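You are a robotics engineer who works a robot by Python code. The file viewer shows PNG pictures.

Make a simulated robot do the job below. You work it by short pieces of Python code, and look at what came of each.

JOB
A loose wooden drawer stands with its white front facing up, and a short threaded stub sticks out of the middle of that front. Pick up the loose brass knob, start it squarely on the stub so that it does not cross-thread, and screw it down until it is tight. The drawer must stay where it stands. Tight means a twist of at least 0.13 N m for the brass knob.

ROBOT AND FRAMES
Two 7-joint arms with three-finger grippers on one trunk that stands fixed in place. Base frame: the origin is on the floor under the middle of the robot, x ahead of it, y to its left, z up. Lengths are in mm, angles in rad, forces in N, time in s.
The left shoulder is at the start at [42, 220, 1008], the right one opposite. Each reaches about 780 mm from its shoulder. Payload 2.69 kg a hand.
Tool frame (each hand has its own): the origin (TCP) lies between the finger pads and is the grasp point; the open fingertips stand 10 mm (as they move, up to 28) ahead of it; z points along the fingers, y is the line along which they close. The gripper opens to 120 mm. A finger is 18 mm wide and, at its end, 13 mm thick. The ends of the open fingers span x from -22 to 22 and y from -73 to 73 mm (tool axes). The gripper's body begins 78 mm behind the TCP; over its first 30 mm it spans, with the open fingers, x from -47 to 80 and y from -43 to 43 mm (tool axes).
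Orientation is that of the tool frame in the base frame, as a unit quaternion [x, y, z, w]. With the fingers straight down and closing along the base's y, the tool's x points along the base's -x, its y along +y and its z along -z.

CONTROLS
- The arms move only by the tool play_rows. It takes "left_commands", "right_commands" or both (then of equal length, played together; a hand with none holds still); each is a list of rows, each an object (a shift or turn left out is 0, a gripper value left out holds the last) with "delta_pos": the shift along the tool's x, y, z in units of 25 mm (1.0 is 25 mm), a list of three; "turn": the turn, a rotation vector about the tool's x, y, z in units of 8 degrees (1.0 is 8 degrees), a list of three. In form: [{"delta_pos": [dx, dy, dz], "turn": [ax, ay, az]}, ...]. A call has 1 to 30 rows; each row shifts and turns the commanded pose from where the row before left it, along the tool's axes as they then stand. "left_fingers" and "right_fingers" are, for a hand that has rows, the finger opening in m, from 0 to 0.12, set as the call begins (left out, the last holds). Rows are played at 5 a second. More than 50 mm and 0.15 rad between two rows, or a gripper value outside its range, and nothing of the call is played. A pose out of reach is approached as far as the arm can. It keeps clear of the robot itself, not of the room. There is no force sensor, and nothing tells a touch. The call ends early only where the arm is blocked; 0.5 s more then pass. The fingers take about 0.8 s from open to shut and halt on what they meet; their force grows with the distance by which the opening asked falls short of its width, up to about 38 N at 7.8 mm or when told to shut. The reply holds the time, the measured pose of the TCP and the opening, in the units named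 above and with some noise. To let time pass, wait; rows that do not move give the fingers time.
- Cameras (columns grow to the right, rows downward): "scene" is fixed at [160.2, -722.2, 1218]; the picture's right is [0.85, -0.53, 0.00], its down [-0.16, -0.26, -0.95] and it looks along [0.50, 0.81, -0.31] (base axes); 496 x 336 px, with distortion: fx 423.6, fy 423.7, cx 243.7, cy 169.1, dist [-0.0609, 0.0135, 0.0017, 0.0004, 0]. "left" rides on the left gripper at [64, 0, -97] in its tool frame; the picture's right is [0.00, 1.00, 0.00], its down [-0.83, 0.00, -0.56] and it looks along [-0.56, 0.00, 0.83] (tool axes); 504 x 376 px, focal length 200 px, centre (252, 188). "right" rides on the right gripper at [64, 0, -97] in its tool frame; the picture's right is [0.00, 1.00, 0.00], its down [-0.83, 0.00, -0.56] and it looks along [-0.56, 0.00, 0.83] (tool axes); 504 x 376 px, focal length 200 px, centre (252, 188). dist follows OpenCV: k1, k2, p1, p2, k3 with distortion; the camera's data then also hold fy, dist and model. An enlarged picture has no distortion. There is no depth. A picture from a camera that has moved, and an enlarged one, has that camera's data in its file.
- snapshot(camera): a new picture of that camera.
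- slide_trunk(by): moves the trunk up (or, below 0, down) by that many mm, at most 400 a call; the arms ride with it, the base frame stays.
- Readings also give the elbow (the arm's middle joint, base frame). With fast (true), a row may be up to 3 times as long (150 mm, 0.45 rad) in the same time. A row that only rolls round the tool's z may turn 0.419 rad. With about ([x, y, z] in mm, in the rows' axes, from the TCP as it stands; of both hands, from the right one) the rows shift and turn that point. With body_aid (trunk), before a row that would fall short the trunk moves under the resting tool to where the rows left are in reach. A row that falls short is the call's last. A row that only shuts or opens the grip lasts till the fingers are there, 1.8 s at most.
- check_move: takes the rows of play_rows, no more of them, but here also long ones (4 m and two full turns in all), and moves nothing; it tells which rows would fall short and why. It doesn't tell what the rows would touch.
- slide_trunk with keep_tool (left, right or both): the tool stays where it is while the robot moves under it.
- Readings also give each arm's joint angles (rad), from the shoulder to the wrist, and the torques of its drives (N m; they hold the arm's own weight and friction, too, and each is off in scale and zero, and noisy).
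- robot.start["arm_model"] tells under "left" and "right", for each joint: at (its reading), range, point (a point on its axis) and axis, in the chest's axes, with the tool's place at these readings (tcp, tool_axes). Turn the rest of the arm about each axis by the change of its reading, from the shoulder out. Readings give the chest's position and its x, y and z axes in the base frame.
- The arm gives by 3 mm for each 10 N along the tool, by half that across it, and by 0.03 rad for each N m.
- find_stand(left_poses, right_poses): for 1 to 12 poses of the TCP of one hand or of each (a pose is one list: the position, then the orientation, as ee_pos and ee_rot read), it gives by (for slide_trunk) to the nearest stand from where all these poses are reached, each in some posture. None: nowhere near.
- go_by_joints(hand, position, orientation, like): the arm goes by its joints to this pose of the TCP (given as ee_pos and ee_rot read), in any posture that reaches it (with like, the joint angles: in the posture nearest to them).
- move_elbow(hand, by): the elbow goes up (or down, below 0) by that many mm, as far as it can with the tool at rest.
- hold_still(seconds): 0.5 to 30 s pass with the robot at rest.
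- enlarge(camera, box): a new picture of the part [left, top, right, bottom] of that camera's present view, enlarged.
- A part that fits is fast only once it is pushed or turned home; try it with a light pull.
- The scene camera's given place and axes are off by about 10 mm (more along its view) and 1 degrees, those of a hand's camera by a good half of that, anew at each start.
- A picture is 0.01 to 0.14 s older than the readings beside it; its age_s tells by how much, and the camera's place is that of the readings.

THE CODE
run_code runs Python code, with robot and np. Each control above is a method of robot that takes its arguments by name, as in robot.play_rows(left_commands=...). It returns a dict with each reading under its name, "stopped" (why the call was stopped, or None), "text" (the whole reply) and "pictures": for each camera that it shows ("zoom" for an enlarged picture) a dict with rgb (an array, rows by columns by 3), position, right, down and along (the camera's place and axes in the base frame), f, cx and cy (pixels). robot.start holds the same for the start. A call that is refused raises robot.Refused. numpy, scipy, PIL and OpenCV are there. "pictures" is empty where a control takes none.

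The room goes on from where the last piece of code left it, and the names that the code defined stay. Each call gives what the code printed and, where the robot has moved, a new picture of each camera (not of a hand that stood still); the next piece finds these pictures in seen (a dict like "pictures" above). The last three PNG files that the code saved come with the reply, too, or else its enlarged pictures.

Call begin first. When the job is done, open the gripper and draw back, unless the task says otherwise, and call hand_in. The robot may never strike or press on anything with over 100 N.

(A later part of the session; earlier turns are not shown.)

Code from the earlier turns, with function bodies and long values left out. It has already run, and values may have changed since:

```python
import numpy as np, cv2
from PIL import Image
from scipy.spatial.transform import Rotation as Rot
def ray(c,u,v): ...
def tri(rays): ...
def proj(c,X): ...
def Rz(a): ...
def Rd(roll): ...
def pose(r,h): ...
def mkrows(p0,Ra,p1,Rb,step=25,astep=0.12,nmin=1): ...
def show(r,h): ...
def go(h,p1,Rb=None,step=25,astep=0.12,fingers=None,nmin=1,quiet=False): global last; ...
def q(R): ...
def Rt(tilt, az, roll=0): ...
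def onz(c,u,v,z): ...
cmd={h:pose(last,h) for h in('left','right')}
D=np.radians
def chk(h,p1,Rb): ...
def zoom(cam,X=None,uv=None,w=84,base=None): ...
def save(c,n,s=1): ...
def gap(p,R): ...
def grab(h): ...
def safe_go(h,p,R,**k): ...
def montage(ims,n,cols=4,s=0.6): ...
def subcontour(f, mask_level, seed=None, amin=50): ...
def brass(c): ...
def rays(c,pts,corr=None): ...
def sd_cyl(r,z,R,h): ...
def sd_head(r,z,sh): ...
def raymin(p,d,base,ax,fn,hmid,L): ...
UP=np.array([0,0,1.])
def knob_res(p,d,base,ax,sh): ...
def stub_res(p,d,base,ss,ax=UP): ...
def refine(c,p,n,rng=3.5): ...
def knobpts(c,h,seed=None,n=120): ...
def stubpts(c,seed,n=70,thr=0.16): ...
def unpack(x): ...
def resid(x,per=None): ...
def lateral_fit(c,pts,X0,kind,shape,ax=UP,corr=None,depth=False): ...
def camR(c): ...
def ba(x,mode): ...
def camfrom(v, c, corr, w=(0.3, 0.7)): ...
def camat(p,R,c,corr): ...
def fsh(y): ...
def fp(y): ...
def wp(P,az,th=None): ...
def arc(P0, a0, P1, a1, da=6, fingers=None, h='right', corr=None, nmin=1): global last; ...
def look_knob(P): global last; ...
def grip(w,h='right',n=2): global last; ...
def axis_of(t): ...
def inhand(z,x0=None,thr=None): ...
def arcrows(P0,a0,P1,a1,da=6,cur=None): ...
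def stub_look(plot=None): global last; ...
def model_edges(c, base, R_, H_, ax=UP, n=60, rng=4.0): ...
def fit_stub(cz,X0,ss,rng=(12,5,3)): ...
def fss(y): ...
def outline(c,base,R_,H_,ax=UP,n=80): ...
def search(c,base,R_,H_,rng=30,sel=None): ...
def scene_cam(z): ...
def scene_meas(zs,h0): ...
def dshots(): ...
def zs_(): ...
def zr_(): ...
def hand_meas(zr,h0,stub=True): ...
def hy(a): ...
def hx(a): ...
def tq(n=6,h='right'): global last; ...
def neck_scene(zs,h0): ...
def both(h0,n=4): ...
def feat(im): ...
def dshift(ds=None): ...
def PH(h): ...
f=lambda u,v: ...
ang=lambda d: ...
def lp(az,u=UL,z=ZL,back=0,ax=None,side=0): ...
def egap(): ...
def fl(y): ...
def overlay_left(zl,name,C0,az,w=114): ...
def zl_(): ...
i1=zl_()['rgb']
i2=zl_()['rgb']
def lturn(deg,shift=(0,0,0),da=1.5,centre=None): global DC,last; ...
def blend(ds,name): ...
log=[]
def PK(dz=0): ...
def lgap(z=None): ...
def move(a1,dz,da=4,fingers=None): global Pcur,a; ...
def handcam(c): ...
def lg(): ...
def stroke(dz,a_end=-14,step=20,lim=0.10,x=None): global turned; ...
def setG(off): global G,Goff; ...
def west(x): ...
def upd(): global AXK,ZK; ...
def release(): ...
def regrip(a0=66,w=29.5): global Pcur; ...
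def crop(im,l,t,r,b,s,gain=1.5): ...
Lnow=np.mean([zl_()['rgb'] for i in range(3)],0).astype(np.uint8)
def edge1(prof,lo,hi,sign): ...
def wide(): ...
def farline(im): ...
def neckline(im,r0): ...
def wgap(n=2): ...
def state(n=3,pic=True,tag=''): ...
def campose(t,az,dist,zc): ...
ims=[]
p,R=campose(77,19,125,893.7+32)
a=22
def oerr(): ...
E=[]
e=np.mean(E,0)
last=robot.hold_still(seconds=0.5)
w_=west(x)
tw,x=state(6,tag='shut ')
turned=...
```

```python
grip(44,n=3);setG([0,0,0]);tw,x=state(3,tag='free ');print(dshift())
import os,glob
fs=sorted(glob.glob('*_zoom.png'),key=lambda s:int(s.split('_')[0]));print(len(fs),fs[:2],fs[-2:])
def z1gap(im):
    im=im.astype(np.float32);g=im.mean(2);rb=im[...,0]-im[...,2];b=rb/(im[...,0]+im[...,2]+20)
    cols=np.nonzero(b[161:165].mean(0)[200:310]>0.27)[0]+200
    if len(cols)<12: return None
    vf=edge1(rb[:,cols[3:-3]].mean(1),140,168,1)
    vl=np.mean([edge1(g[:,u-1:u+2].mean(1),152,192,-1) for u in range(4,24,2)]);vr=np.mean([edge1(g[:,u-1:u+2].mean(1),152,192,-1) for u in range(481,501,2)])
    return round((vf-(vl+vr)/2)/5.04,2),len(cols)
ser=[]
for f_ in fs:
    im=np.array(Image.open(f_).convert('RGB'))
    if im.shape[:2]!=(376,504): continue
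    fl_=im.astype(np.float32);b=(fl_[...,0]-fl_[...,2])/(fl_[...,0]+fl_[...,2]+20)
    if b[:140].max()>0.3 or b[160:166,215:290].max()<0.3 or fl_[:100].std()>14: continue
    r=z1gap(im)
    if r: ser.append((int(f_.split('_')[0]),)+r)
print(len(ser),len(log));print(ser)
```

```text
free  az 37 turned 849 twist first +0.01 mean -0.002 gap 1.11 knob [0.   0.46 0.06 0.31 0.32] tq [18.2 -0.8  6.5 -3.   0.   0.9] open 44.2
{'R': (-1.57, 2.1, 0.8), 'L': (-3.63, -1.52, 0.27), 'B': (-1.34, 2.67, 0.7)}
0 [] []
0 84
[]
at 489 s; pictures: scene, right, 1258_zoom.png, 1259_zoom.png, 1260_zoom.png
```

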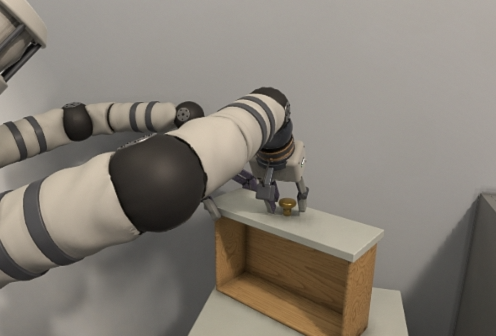

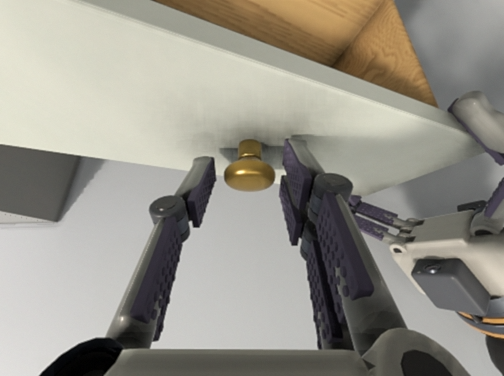

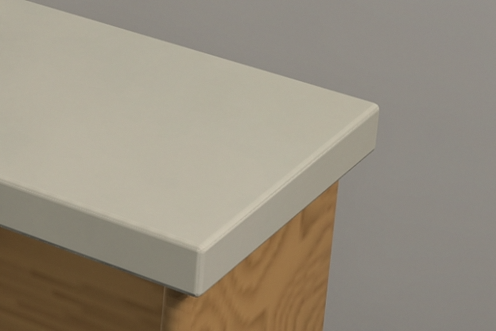

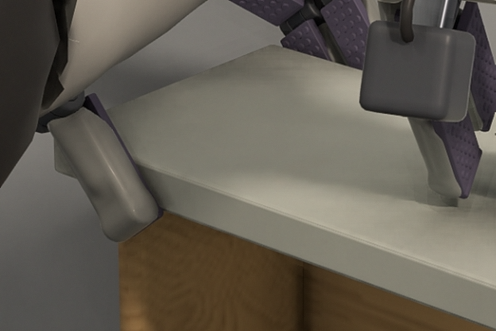

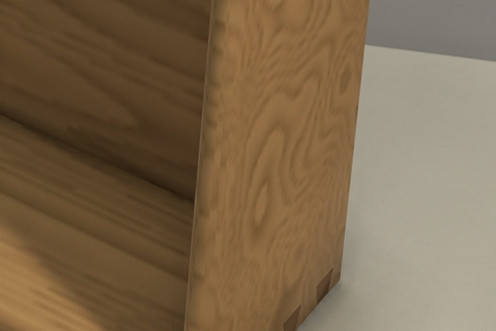

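```python
Ln=np.mean([zl_()['rgb'] for i in range(3)],0)
print('held',z1gap(i1),'resting',z1gap(i2),'first stall',z1gap(Lnow),'now',z1gap(Ln))
L=np.array([(t,g) for t,a_,tw,g in log if g is not None]);m=(L[:,0]>=84)&(L[:,0]<=644);k=np.polyfit(L[m,0],L[m,1],1);print('mm per turn',k[0]*360,'rms',np.std(L[m,1]-np.polyval(k,L[m,0])))
print('twist while running',np.mean([tw for t,a_,tw,g in log if t<=724]),np.std([tw for t,a_,tw,g in log if t<=724]))
save(Ln.astype(np.uint8),'a.png',2)
```

```text
held (np.float64(-1.39), 22) resting (np.float64(-1.8), 71) first stall (np.float64(-3.0), 75) now (np.float64(-3.03), 75)
mm per turn -0.664831926259308 rms 0.06151684512845739
twist while running 0.001386303346559623 0.028249975282029112
at 489 s; pictures: a.png
```

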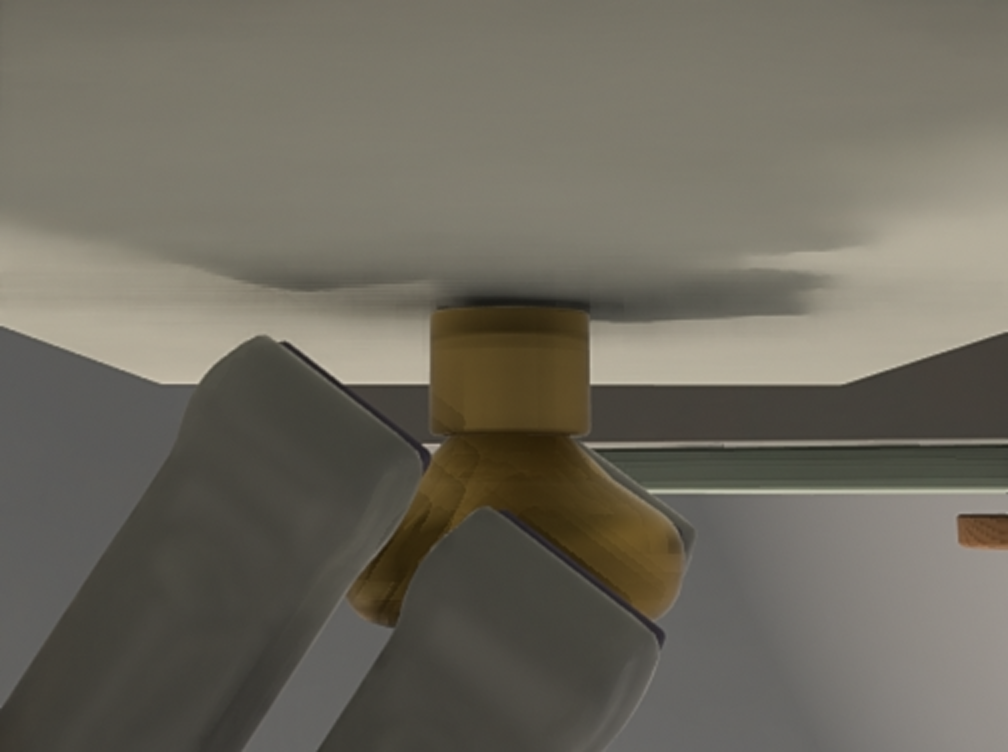

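```python
move(44,0.3,da=3);move(38,0,da=2);tw,x=state(2,tag='open ')
w_=west(x);AXK=w_[:2]-hx(a)[:2]*0.4;ZK=w_[2];move(38,0)
grip(36);grip(31,n=2);grip(26.5,n=3);tw,x=state(4,tag='shut ')
setG(x[:3]-np.array([0.8,0,0]))
for i in range(5):
    turned+=3;move(a-3,-0.1,da=1.5);tw,_=state(3,tag='turn ')
    if tw>0.3: break
grip(44,n=3);setG([0,0,0]);tw,x=state(3,tag='free ');print(dshift());save(wide(),'a.png')
```

```text
open  az 38 turned 849 twist first -0.03 mean -0.015 gap 1.04 knob [-0.75  0.51 -0.51  0.5   0.43] tq [18.6 -0.6  6.4 -2.6  0.   0.9] open 44.2
 shut  az 38 turned 849 twist first +0.18 mean +0.150 gap 1.12 knob [ 0.88 -0.12 -0.27  0.84  0.32] tq [18.5 -0.   6.3 -3.2 -0.1  0.9] open 33.4
 turn  az 35 turned 852 twist first +0.23 mean +0.153 gap 1.11 knob [ 0.19 -0.15 -0.32  0.67  0.55] tq [18.2 -0.4  6.6 -3.  -0.   0.9] open 32.5
 turn  az 32 turned 855 twist first +0.31 mean +0.238 gap 1.1 knob [-0.49 -0.12 -0.29  0.87  0.44] tq [16.4 -0.4  5.4 -2.3  0.2  0.2] open 32.5
 turn  az 29 turned 858 twist first +0.24 mean +0.156 gap 1.12 knob [-1.18 -0.06 -0.23  0.68  0.35] tq [17.5  1.6  5.3 -3.8 -0.5  0. ] open 32.5
 turn  az 26 turned 861 twist first +0.31 mean +0.233 gap 1.13 knob [-1.33  0.09 -0.08  0.93  0.4 ] tq [15.9 -0.   4.6 -2.8  0.  -0. ] open 32.5
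 turn  az 23 turned 864 twist first +0.25 mean +0.250 gap 1.13 knob [-1.27  0.1  -0.01  1.14  0.29] tq [16.   1.2  4.7 -3.4 -0.  -0.3] open 32.5
 free  az 23 turned 864 twist first -0.01 mean +0.010 gap 1.04 knob [-0.23  0.45  0.26  0.34  0.45] tq [18.  -0.4  6.2 -3.3 -0.3  0.9] open 44.1
{'R': (-1.67, 2.35, 0.74), 'L': (-3.34, -1.5, 0.27), 'B': (-1.28, 3.06, 0.65)}
at 512 s; pictures: scene, right, a.png
```

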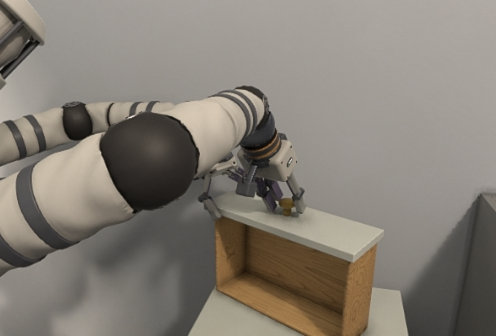

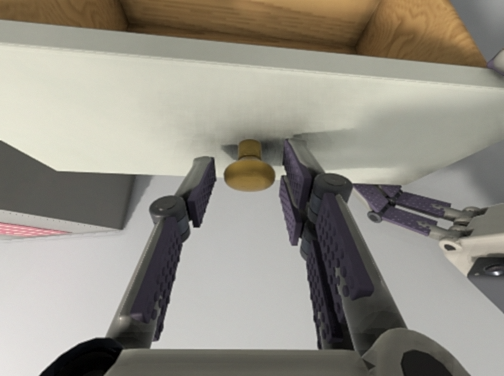

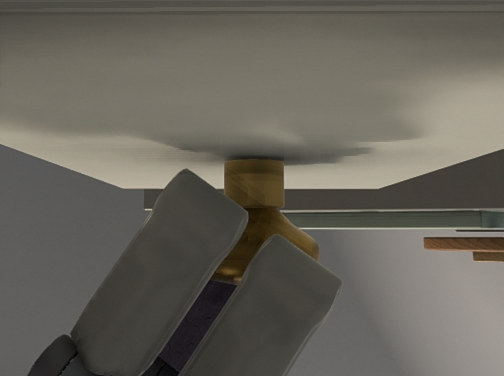

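```python
move(23,15);move(23,50);grip(100)
safe_go('right',[520,-170,1030],Rt(D(35),D(15)),step=15)
print(dshift())
DC=cmd['left'][0][:2].copy()
for i in range(5):
    lturn(0.5);last=robot.hold_still(seconds=0.5);d_=dshift();print(d_)
    if d_['R'][1]<0.45: break
blend(dshots(),'a.png')
```

```text
right t 517.1 pos [ 520.1 -170.9 1030.1] z [ 0.553  0.148 -0.82 ] roll -14.5 open 99.7 q [2.731, 0.749, 1.349, 1.684, -1.393, -1.316, 0.691] tq [14.09, -2.77, 5.86, -4.3, -0.39, 0.72, 0.04] stopped None
{'R': (-1.46, 2.28, 0.76), 'L': (-3.41, -1.49, 0.26), 'B': (-1.3, 3.0, 0.66)}
left t 517.7 pos [576.2  -9.1 882.9] z [ 0.198 -0.614 -0.764] roll 71.7 open 118.0 q [2.18, 0.374, 1.484, 1.182, -1.065, -0.993, -0.545] tq [15.96, -0.23, 7.2, -1.49, 0.38, 0.76, 0.25] stopped None
elbow gap 122
{'R': (-1.0, 1.44, 0.94), 'L': (-3.61, -1.14, 0.27), 'B': (-0.95, 1.81, 0.93)}
left t 518.9 pos [575.9  -8.9 882.9] z [ 0.205 -0.613 -0.763] roll 71.2 open 118.0 q [2.183, 0.377, 1.478, 1.194, -1.07, -0.983, -0.527] tq [15.78, 0.44, 7.04, -2.22, 0.2, 0.66, 0.07] stopped None
elbow gap 118
{'R': (-0.15, 0.22, 0.9), 'L': (-3.68, -0.99, 0.26), 'B': (-0.12, -0.12, 0.86)}
at 519 s; pictures: scene, right, a.png
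```

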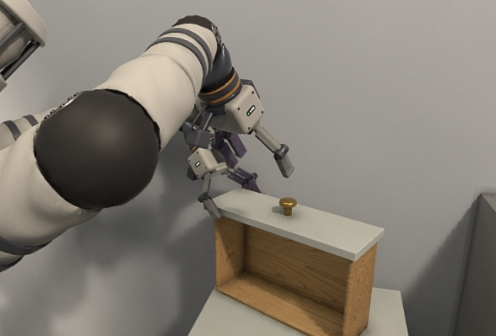

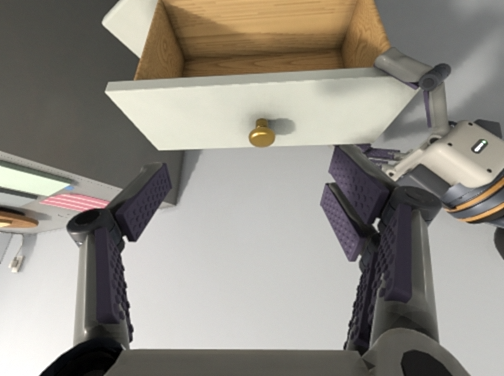

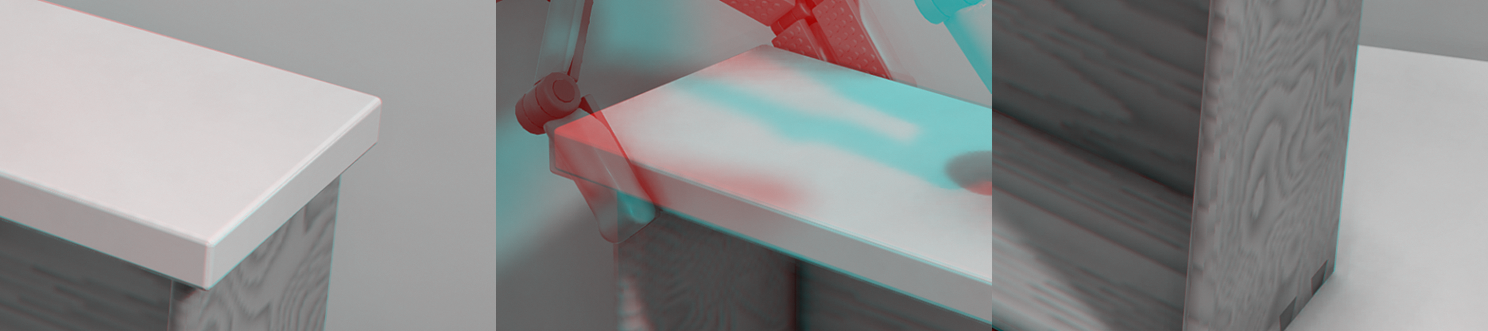

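```python
print(grip(120,'left',n=4));print(tq(2,'left'));print(dshift())
for dz in (6,8,12,16):
    p,R=cmd['left'];safe_go('left',p+UP*dz,R,step=3,quiet=True);d_=dshift();print(dz,last['left_ee_pos'],last['left_joint torques'],egap(),d_['R'],d_['B'])
    if abs(d_['R'][1])>2 or d_['R'][2]<0.6: break
```

```text
119.9
[15.48  -0.5    7.435 -1.11   0.425  0.82  -0.105]
{'R': (-0.24, 0.35, 0.92), 'L': (-4.11, -1.86, 0.26), 'B': (-0.28, 0.23, 0.89)}
6 [575.0, -8.7, 887.0] [15.87, -0.72, 7.22, -1.21, 0.44, 0.73, -0.05] 119 (-0.24, 0.35, 0.92) (-0.28, 0.23, 0.89)
8 [576.3, -8.3, 895.0] [15.85, 0.32, 7.52, -1.64, 0.34, 0.8, -0.1] 123 (-0.24, 0.35, 0.92) (-0.28, 0.23, 0.89)
12 [576.2, -8.3, 908.8] [15.61, -0.61, 7.23, -1.32, 0.48, 0.75, -0.16] 121 (-0.29, 0.33, 0.94) (-0.31, 0.2, 0.91)
16 [575.4, -8.5, 924.3] [15.78, -0.66, 7.08, -1.46, 0.45, 0.74, -0.11] 125 (-0.29, 0.32, 0.94) (-0.31, 0.2, 0.91)
at 526 s; pictures: scene, left, 1377_zoom.png, 1378_zoom.png, 1379_zoom.png
```

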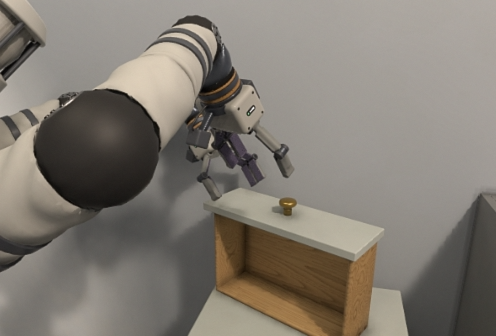

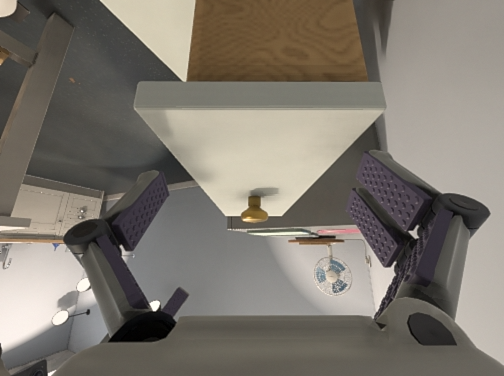

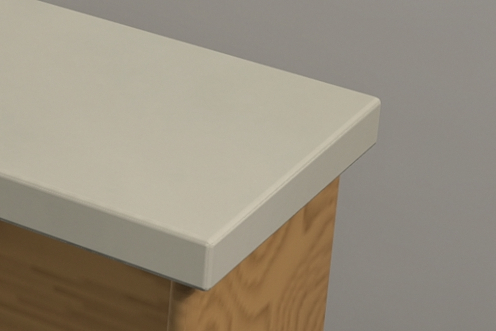

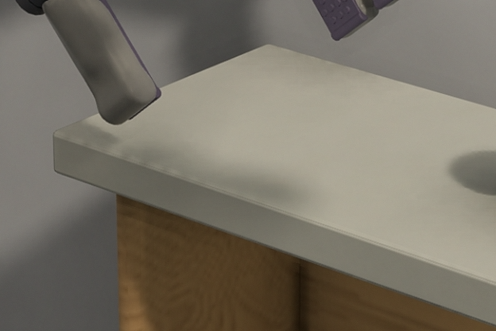

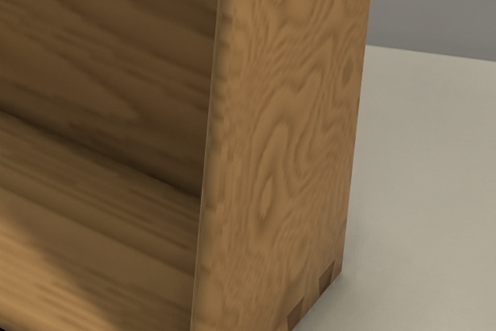

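```python
p,R=cmd['left'];safe_go('left',p+np.array([-10,0,30]),R,step=8,quiet=True)
safe_go('right',[450,-210,1050],Rt(D(30),D(15)),step=15,fingers=0.12,quiet=True)
safe_go('left',[480,45,1000],Rt(D(35),D(-50)),step=15,astep=0.07);print(egap())
last=robot.hold_still(seconds=2)
ds=dshots();print(dshift(ds));blend(ds,'a.png')
zf_=robot.enlarge(camera='scene',box=[195,170,395,300])['pictures']['zoom'];save(zf_,'b.png',2)
zk=zs_();print(neck_scene(zk,0.6)[0]);save(zk,'c.png',2)
```

```text
left t 530.6 pos [ 479.5   45.5 1001.3] z [ 0.373 -0.438 -0.818] roll 49.8 open 119.9 q [2.66, 0.618, 1.36, 1.735, -1.162, -1.073, 0.251] tq [12.04, -1.07, 6.85, -3.34, -0.12, 0.71, -0.15] stopped None
125
{'R': (-0.29, 0.32, 0.94), 'L': (-1.27, 0.83, 0.92), 'B': (-0.31, 0.2, 0.91)}
{'neck_r': -0.94, 'neck_h': 0.1, 's': 0.99}
at 533 s; pictures: scene, right, left, a.png, b.png, c.png
```

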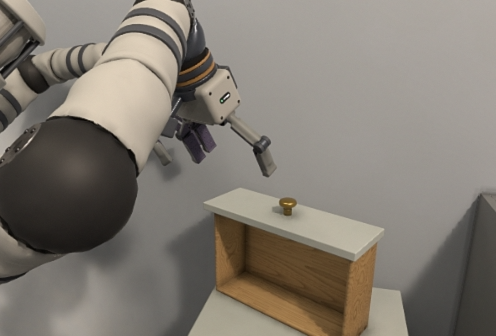

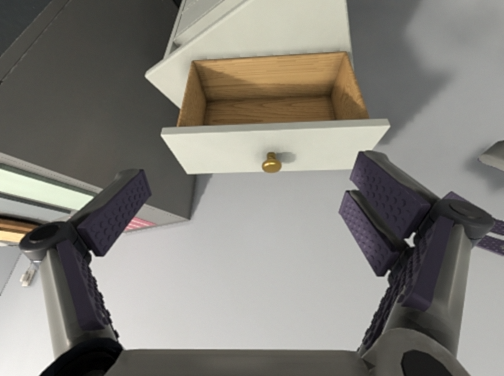

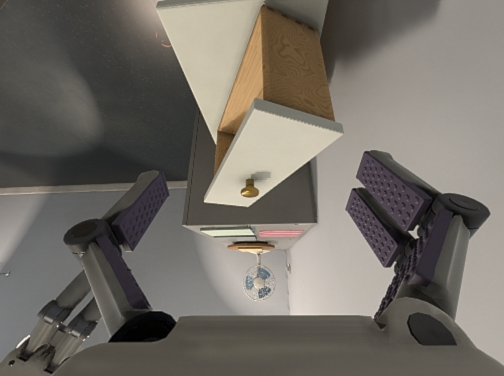

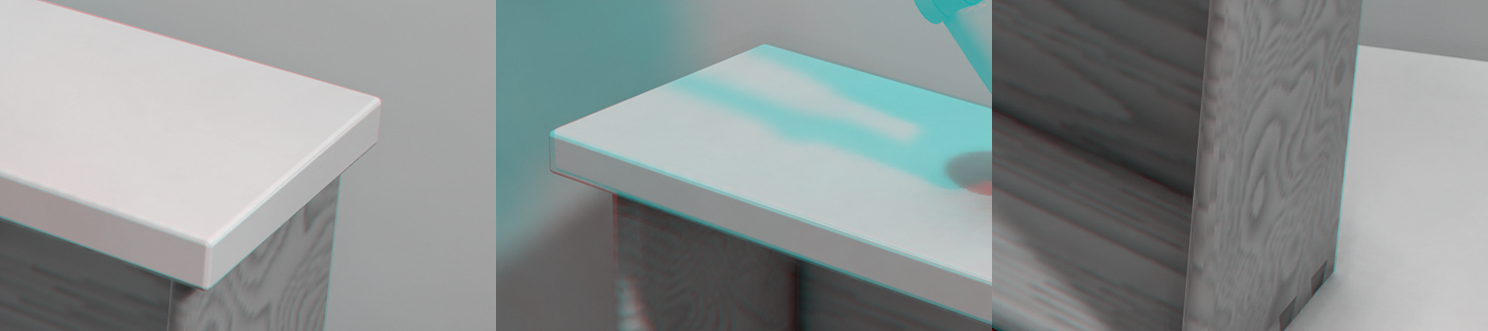

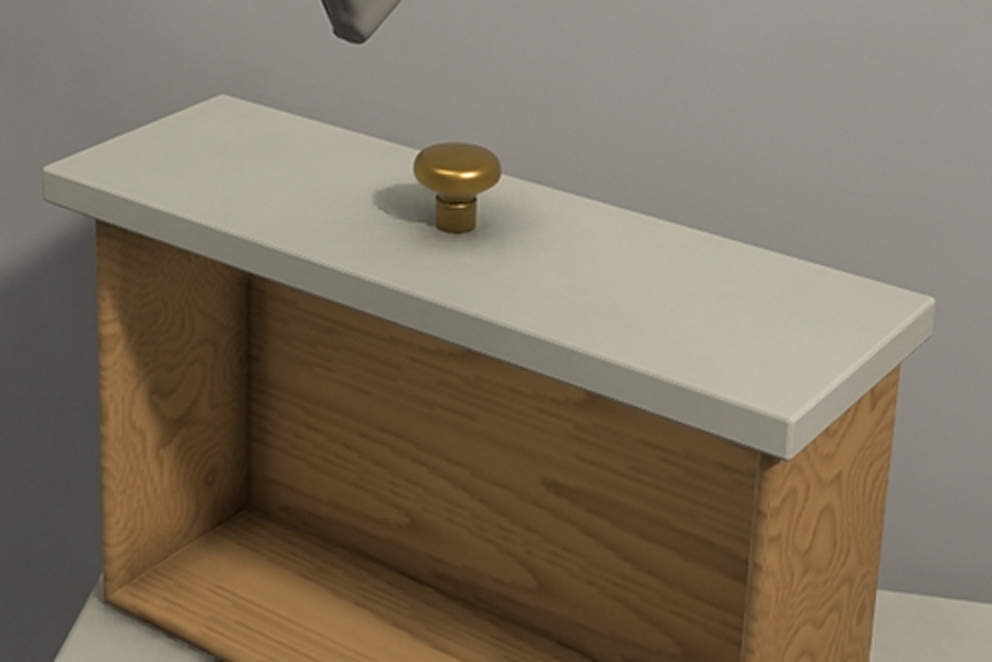

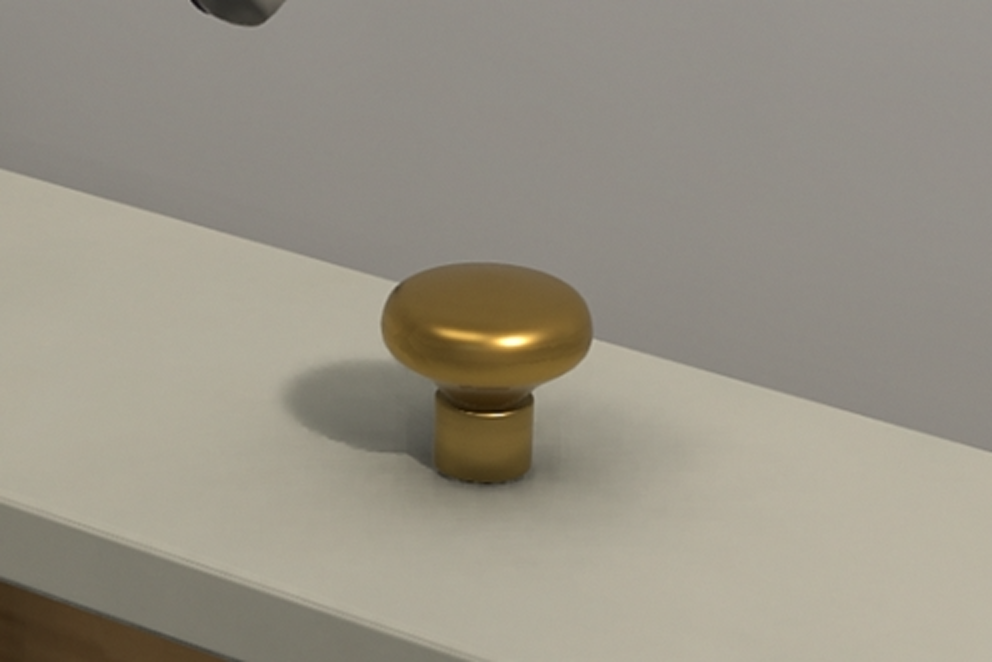

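Request:
hand_in()

```text
Handed in.
```

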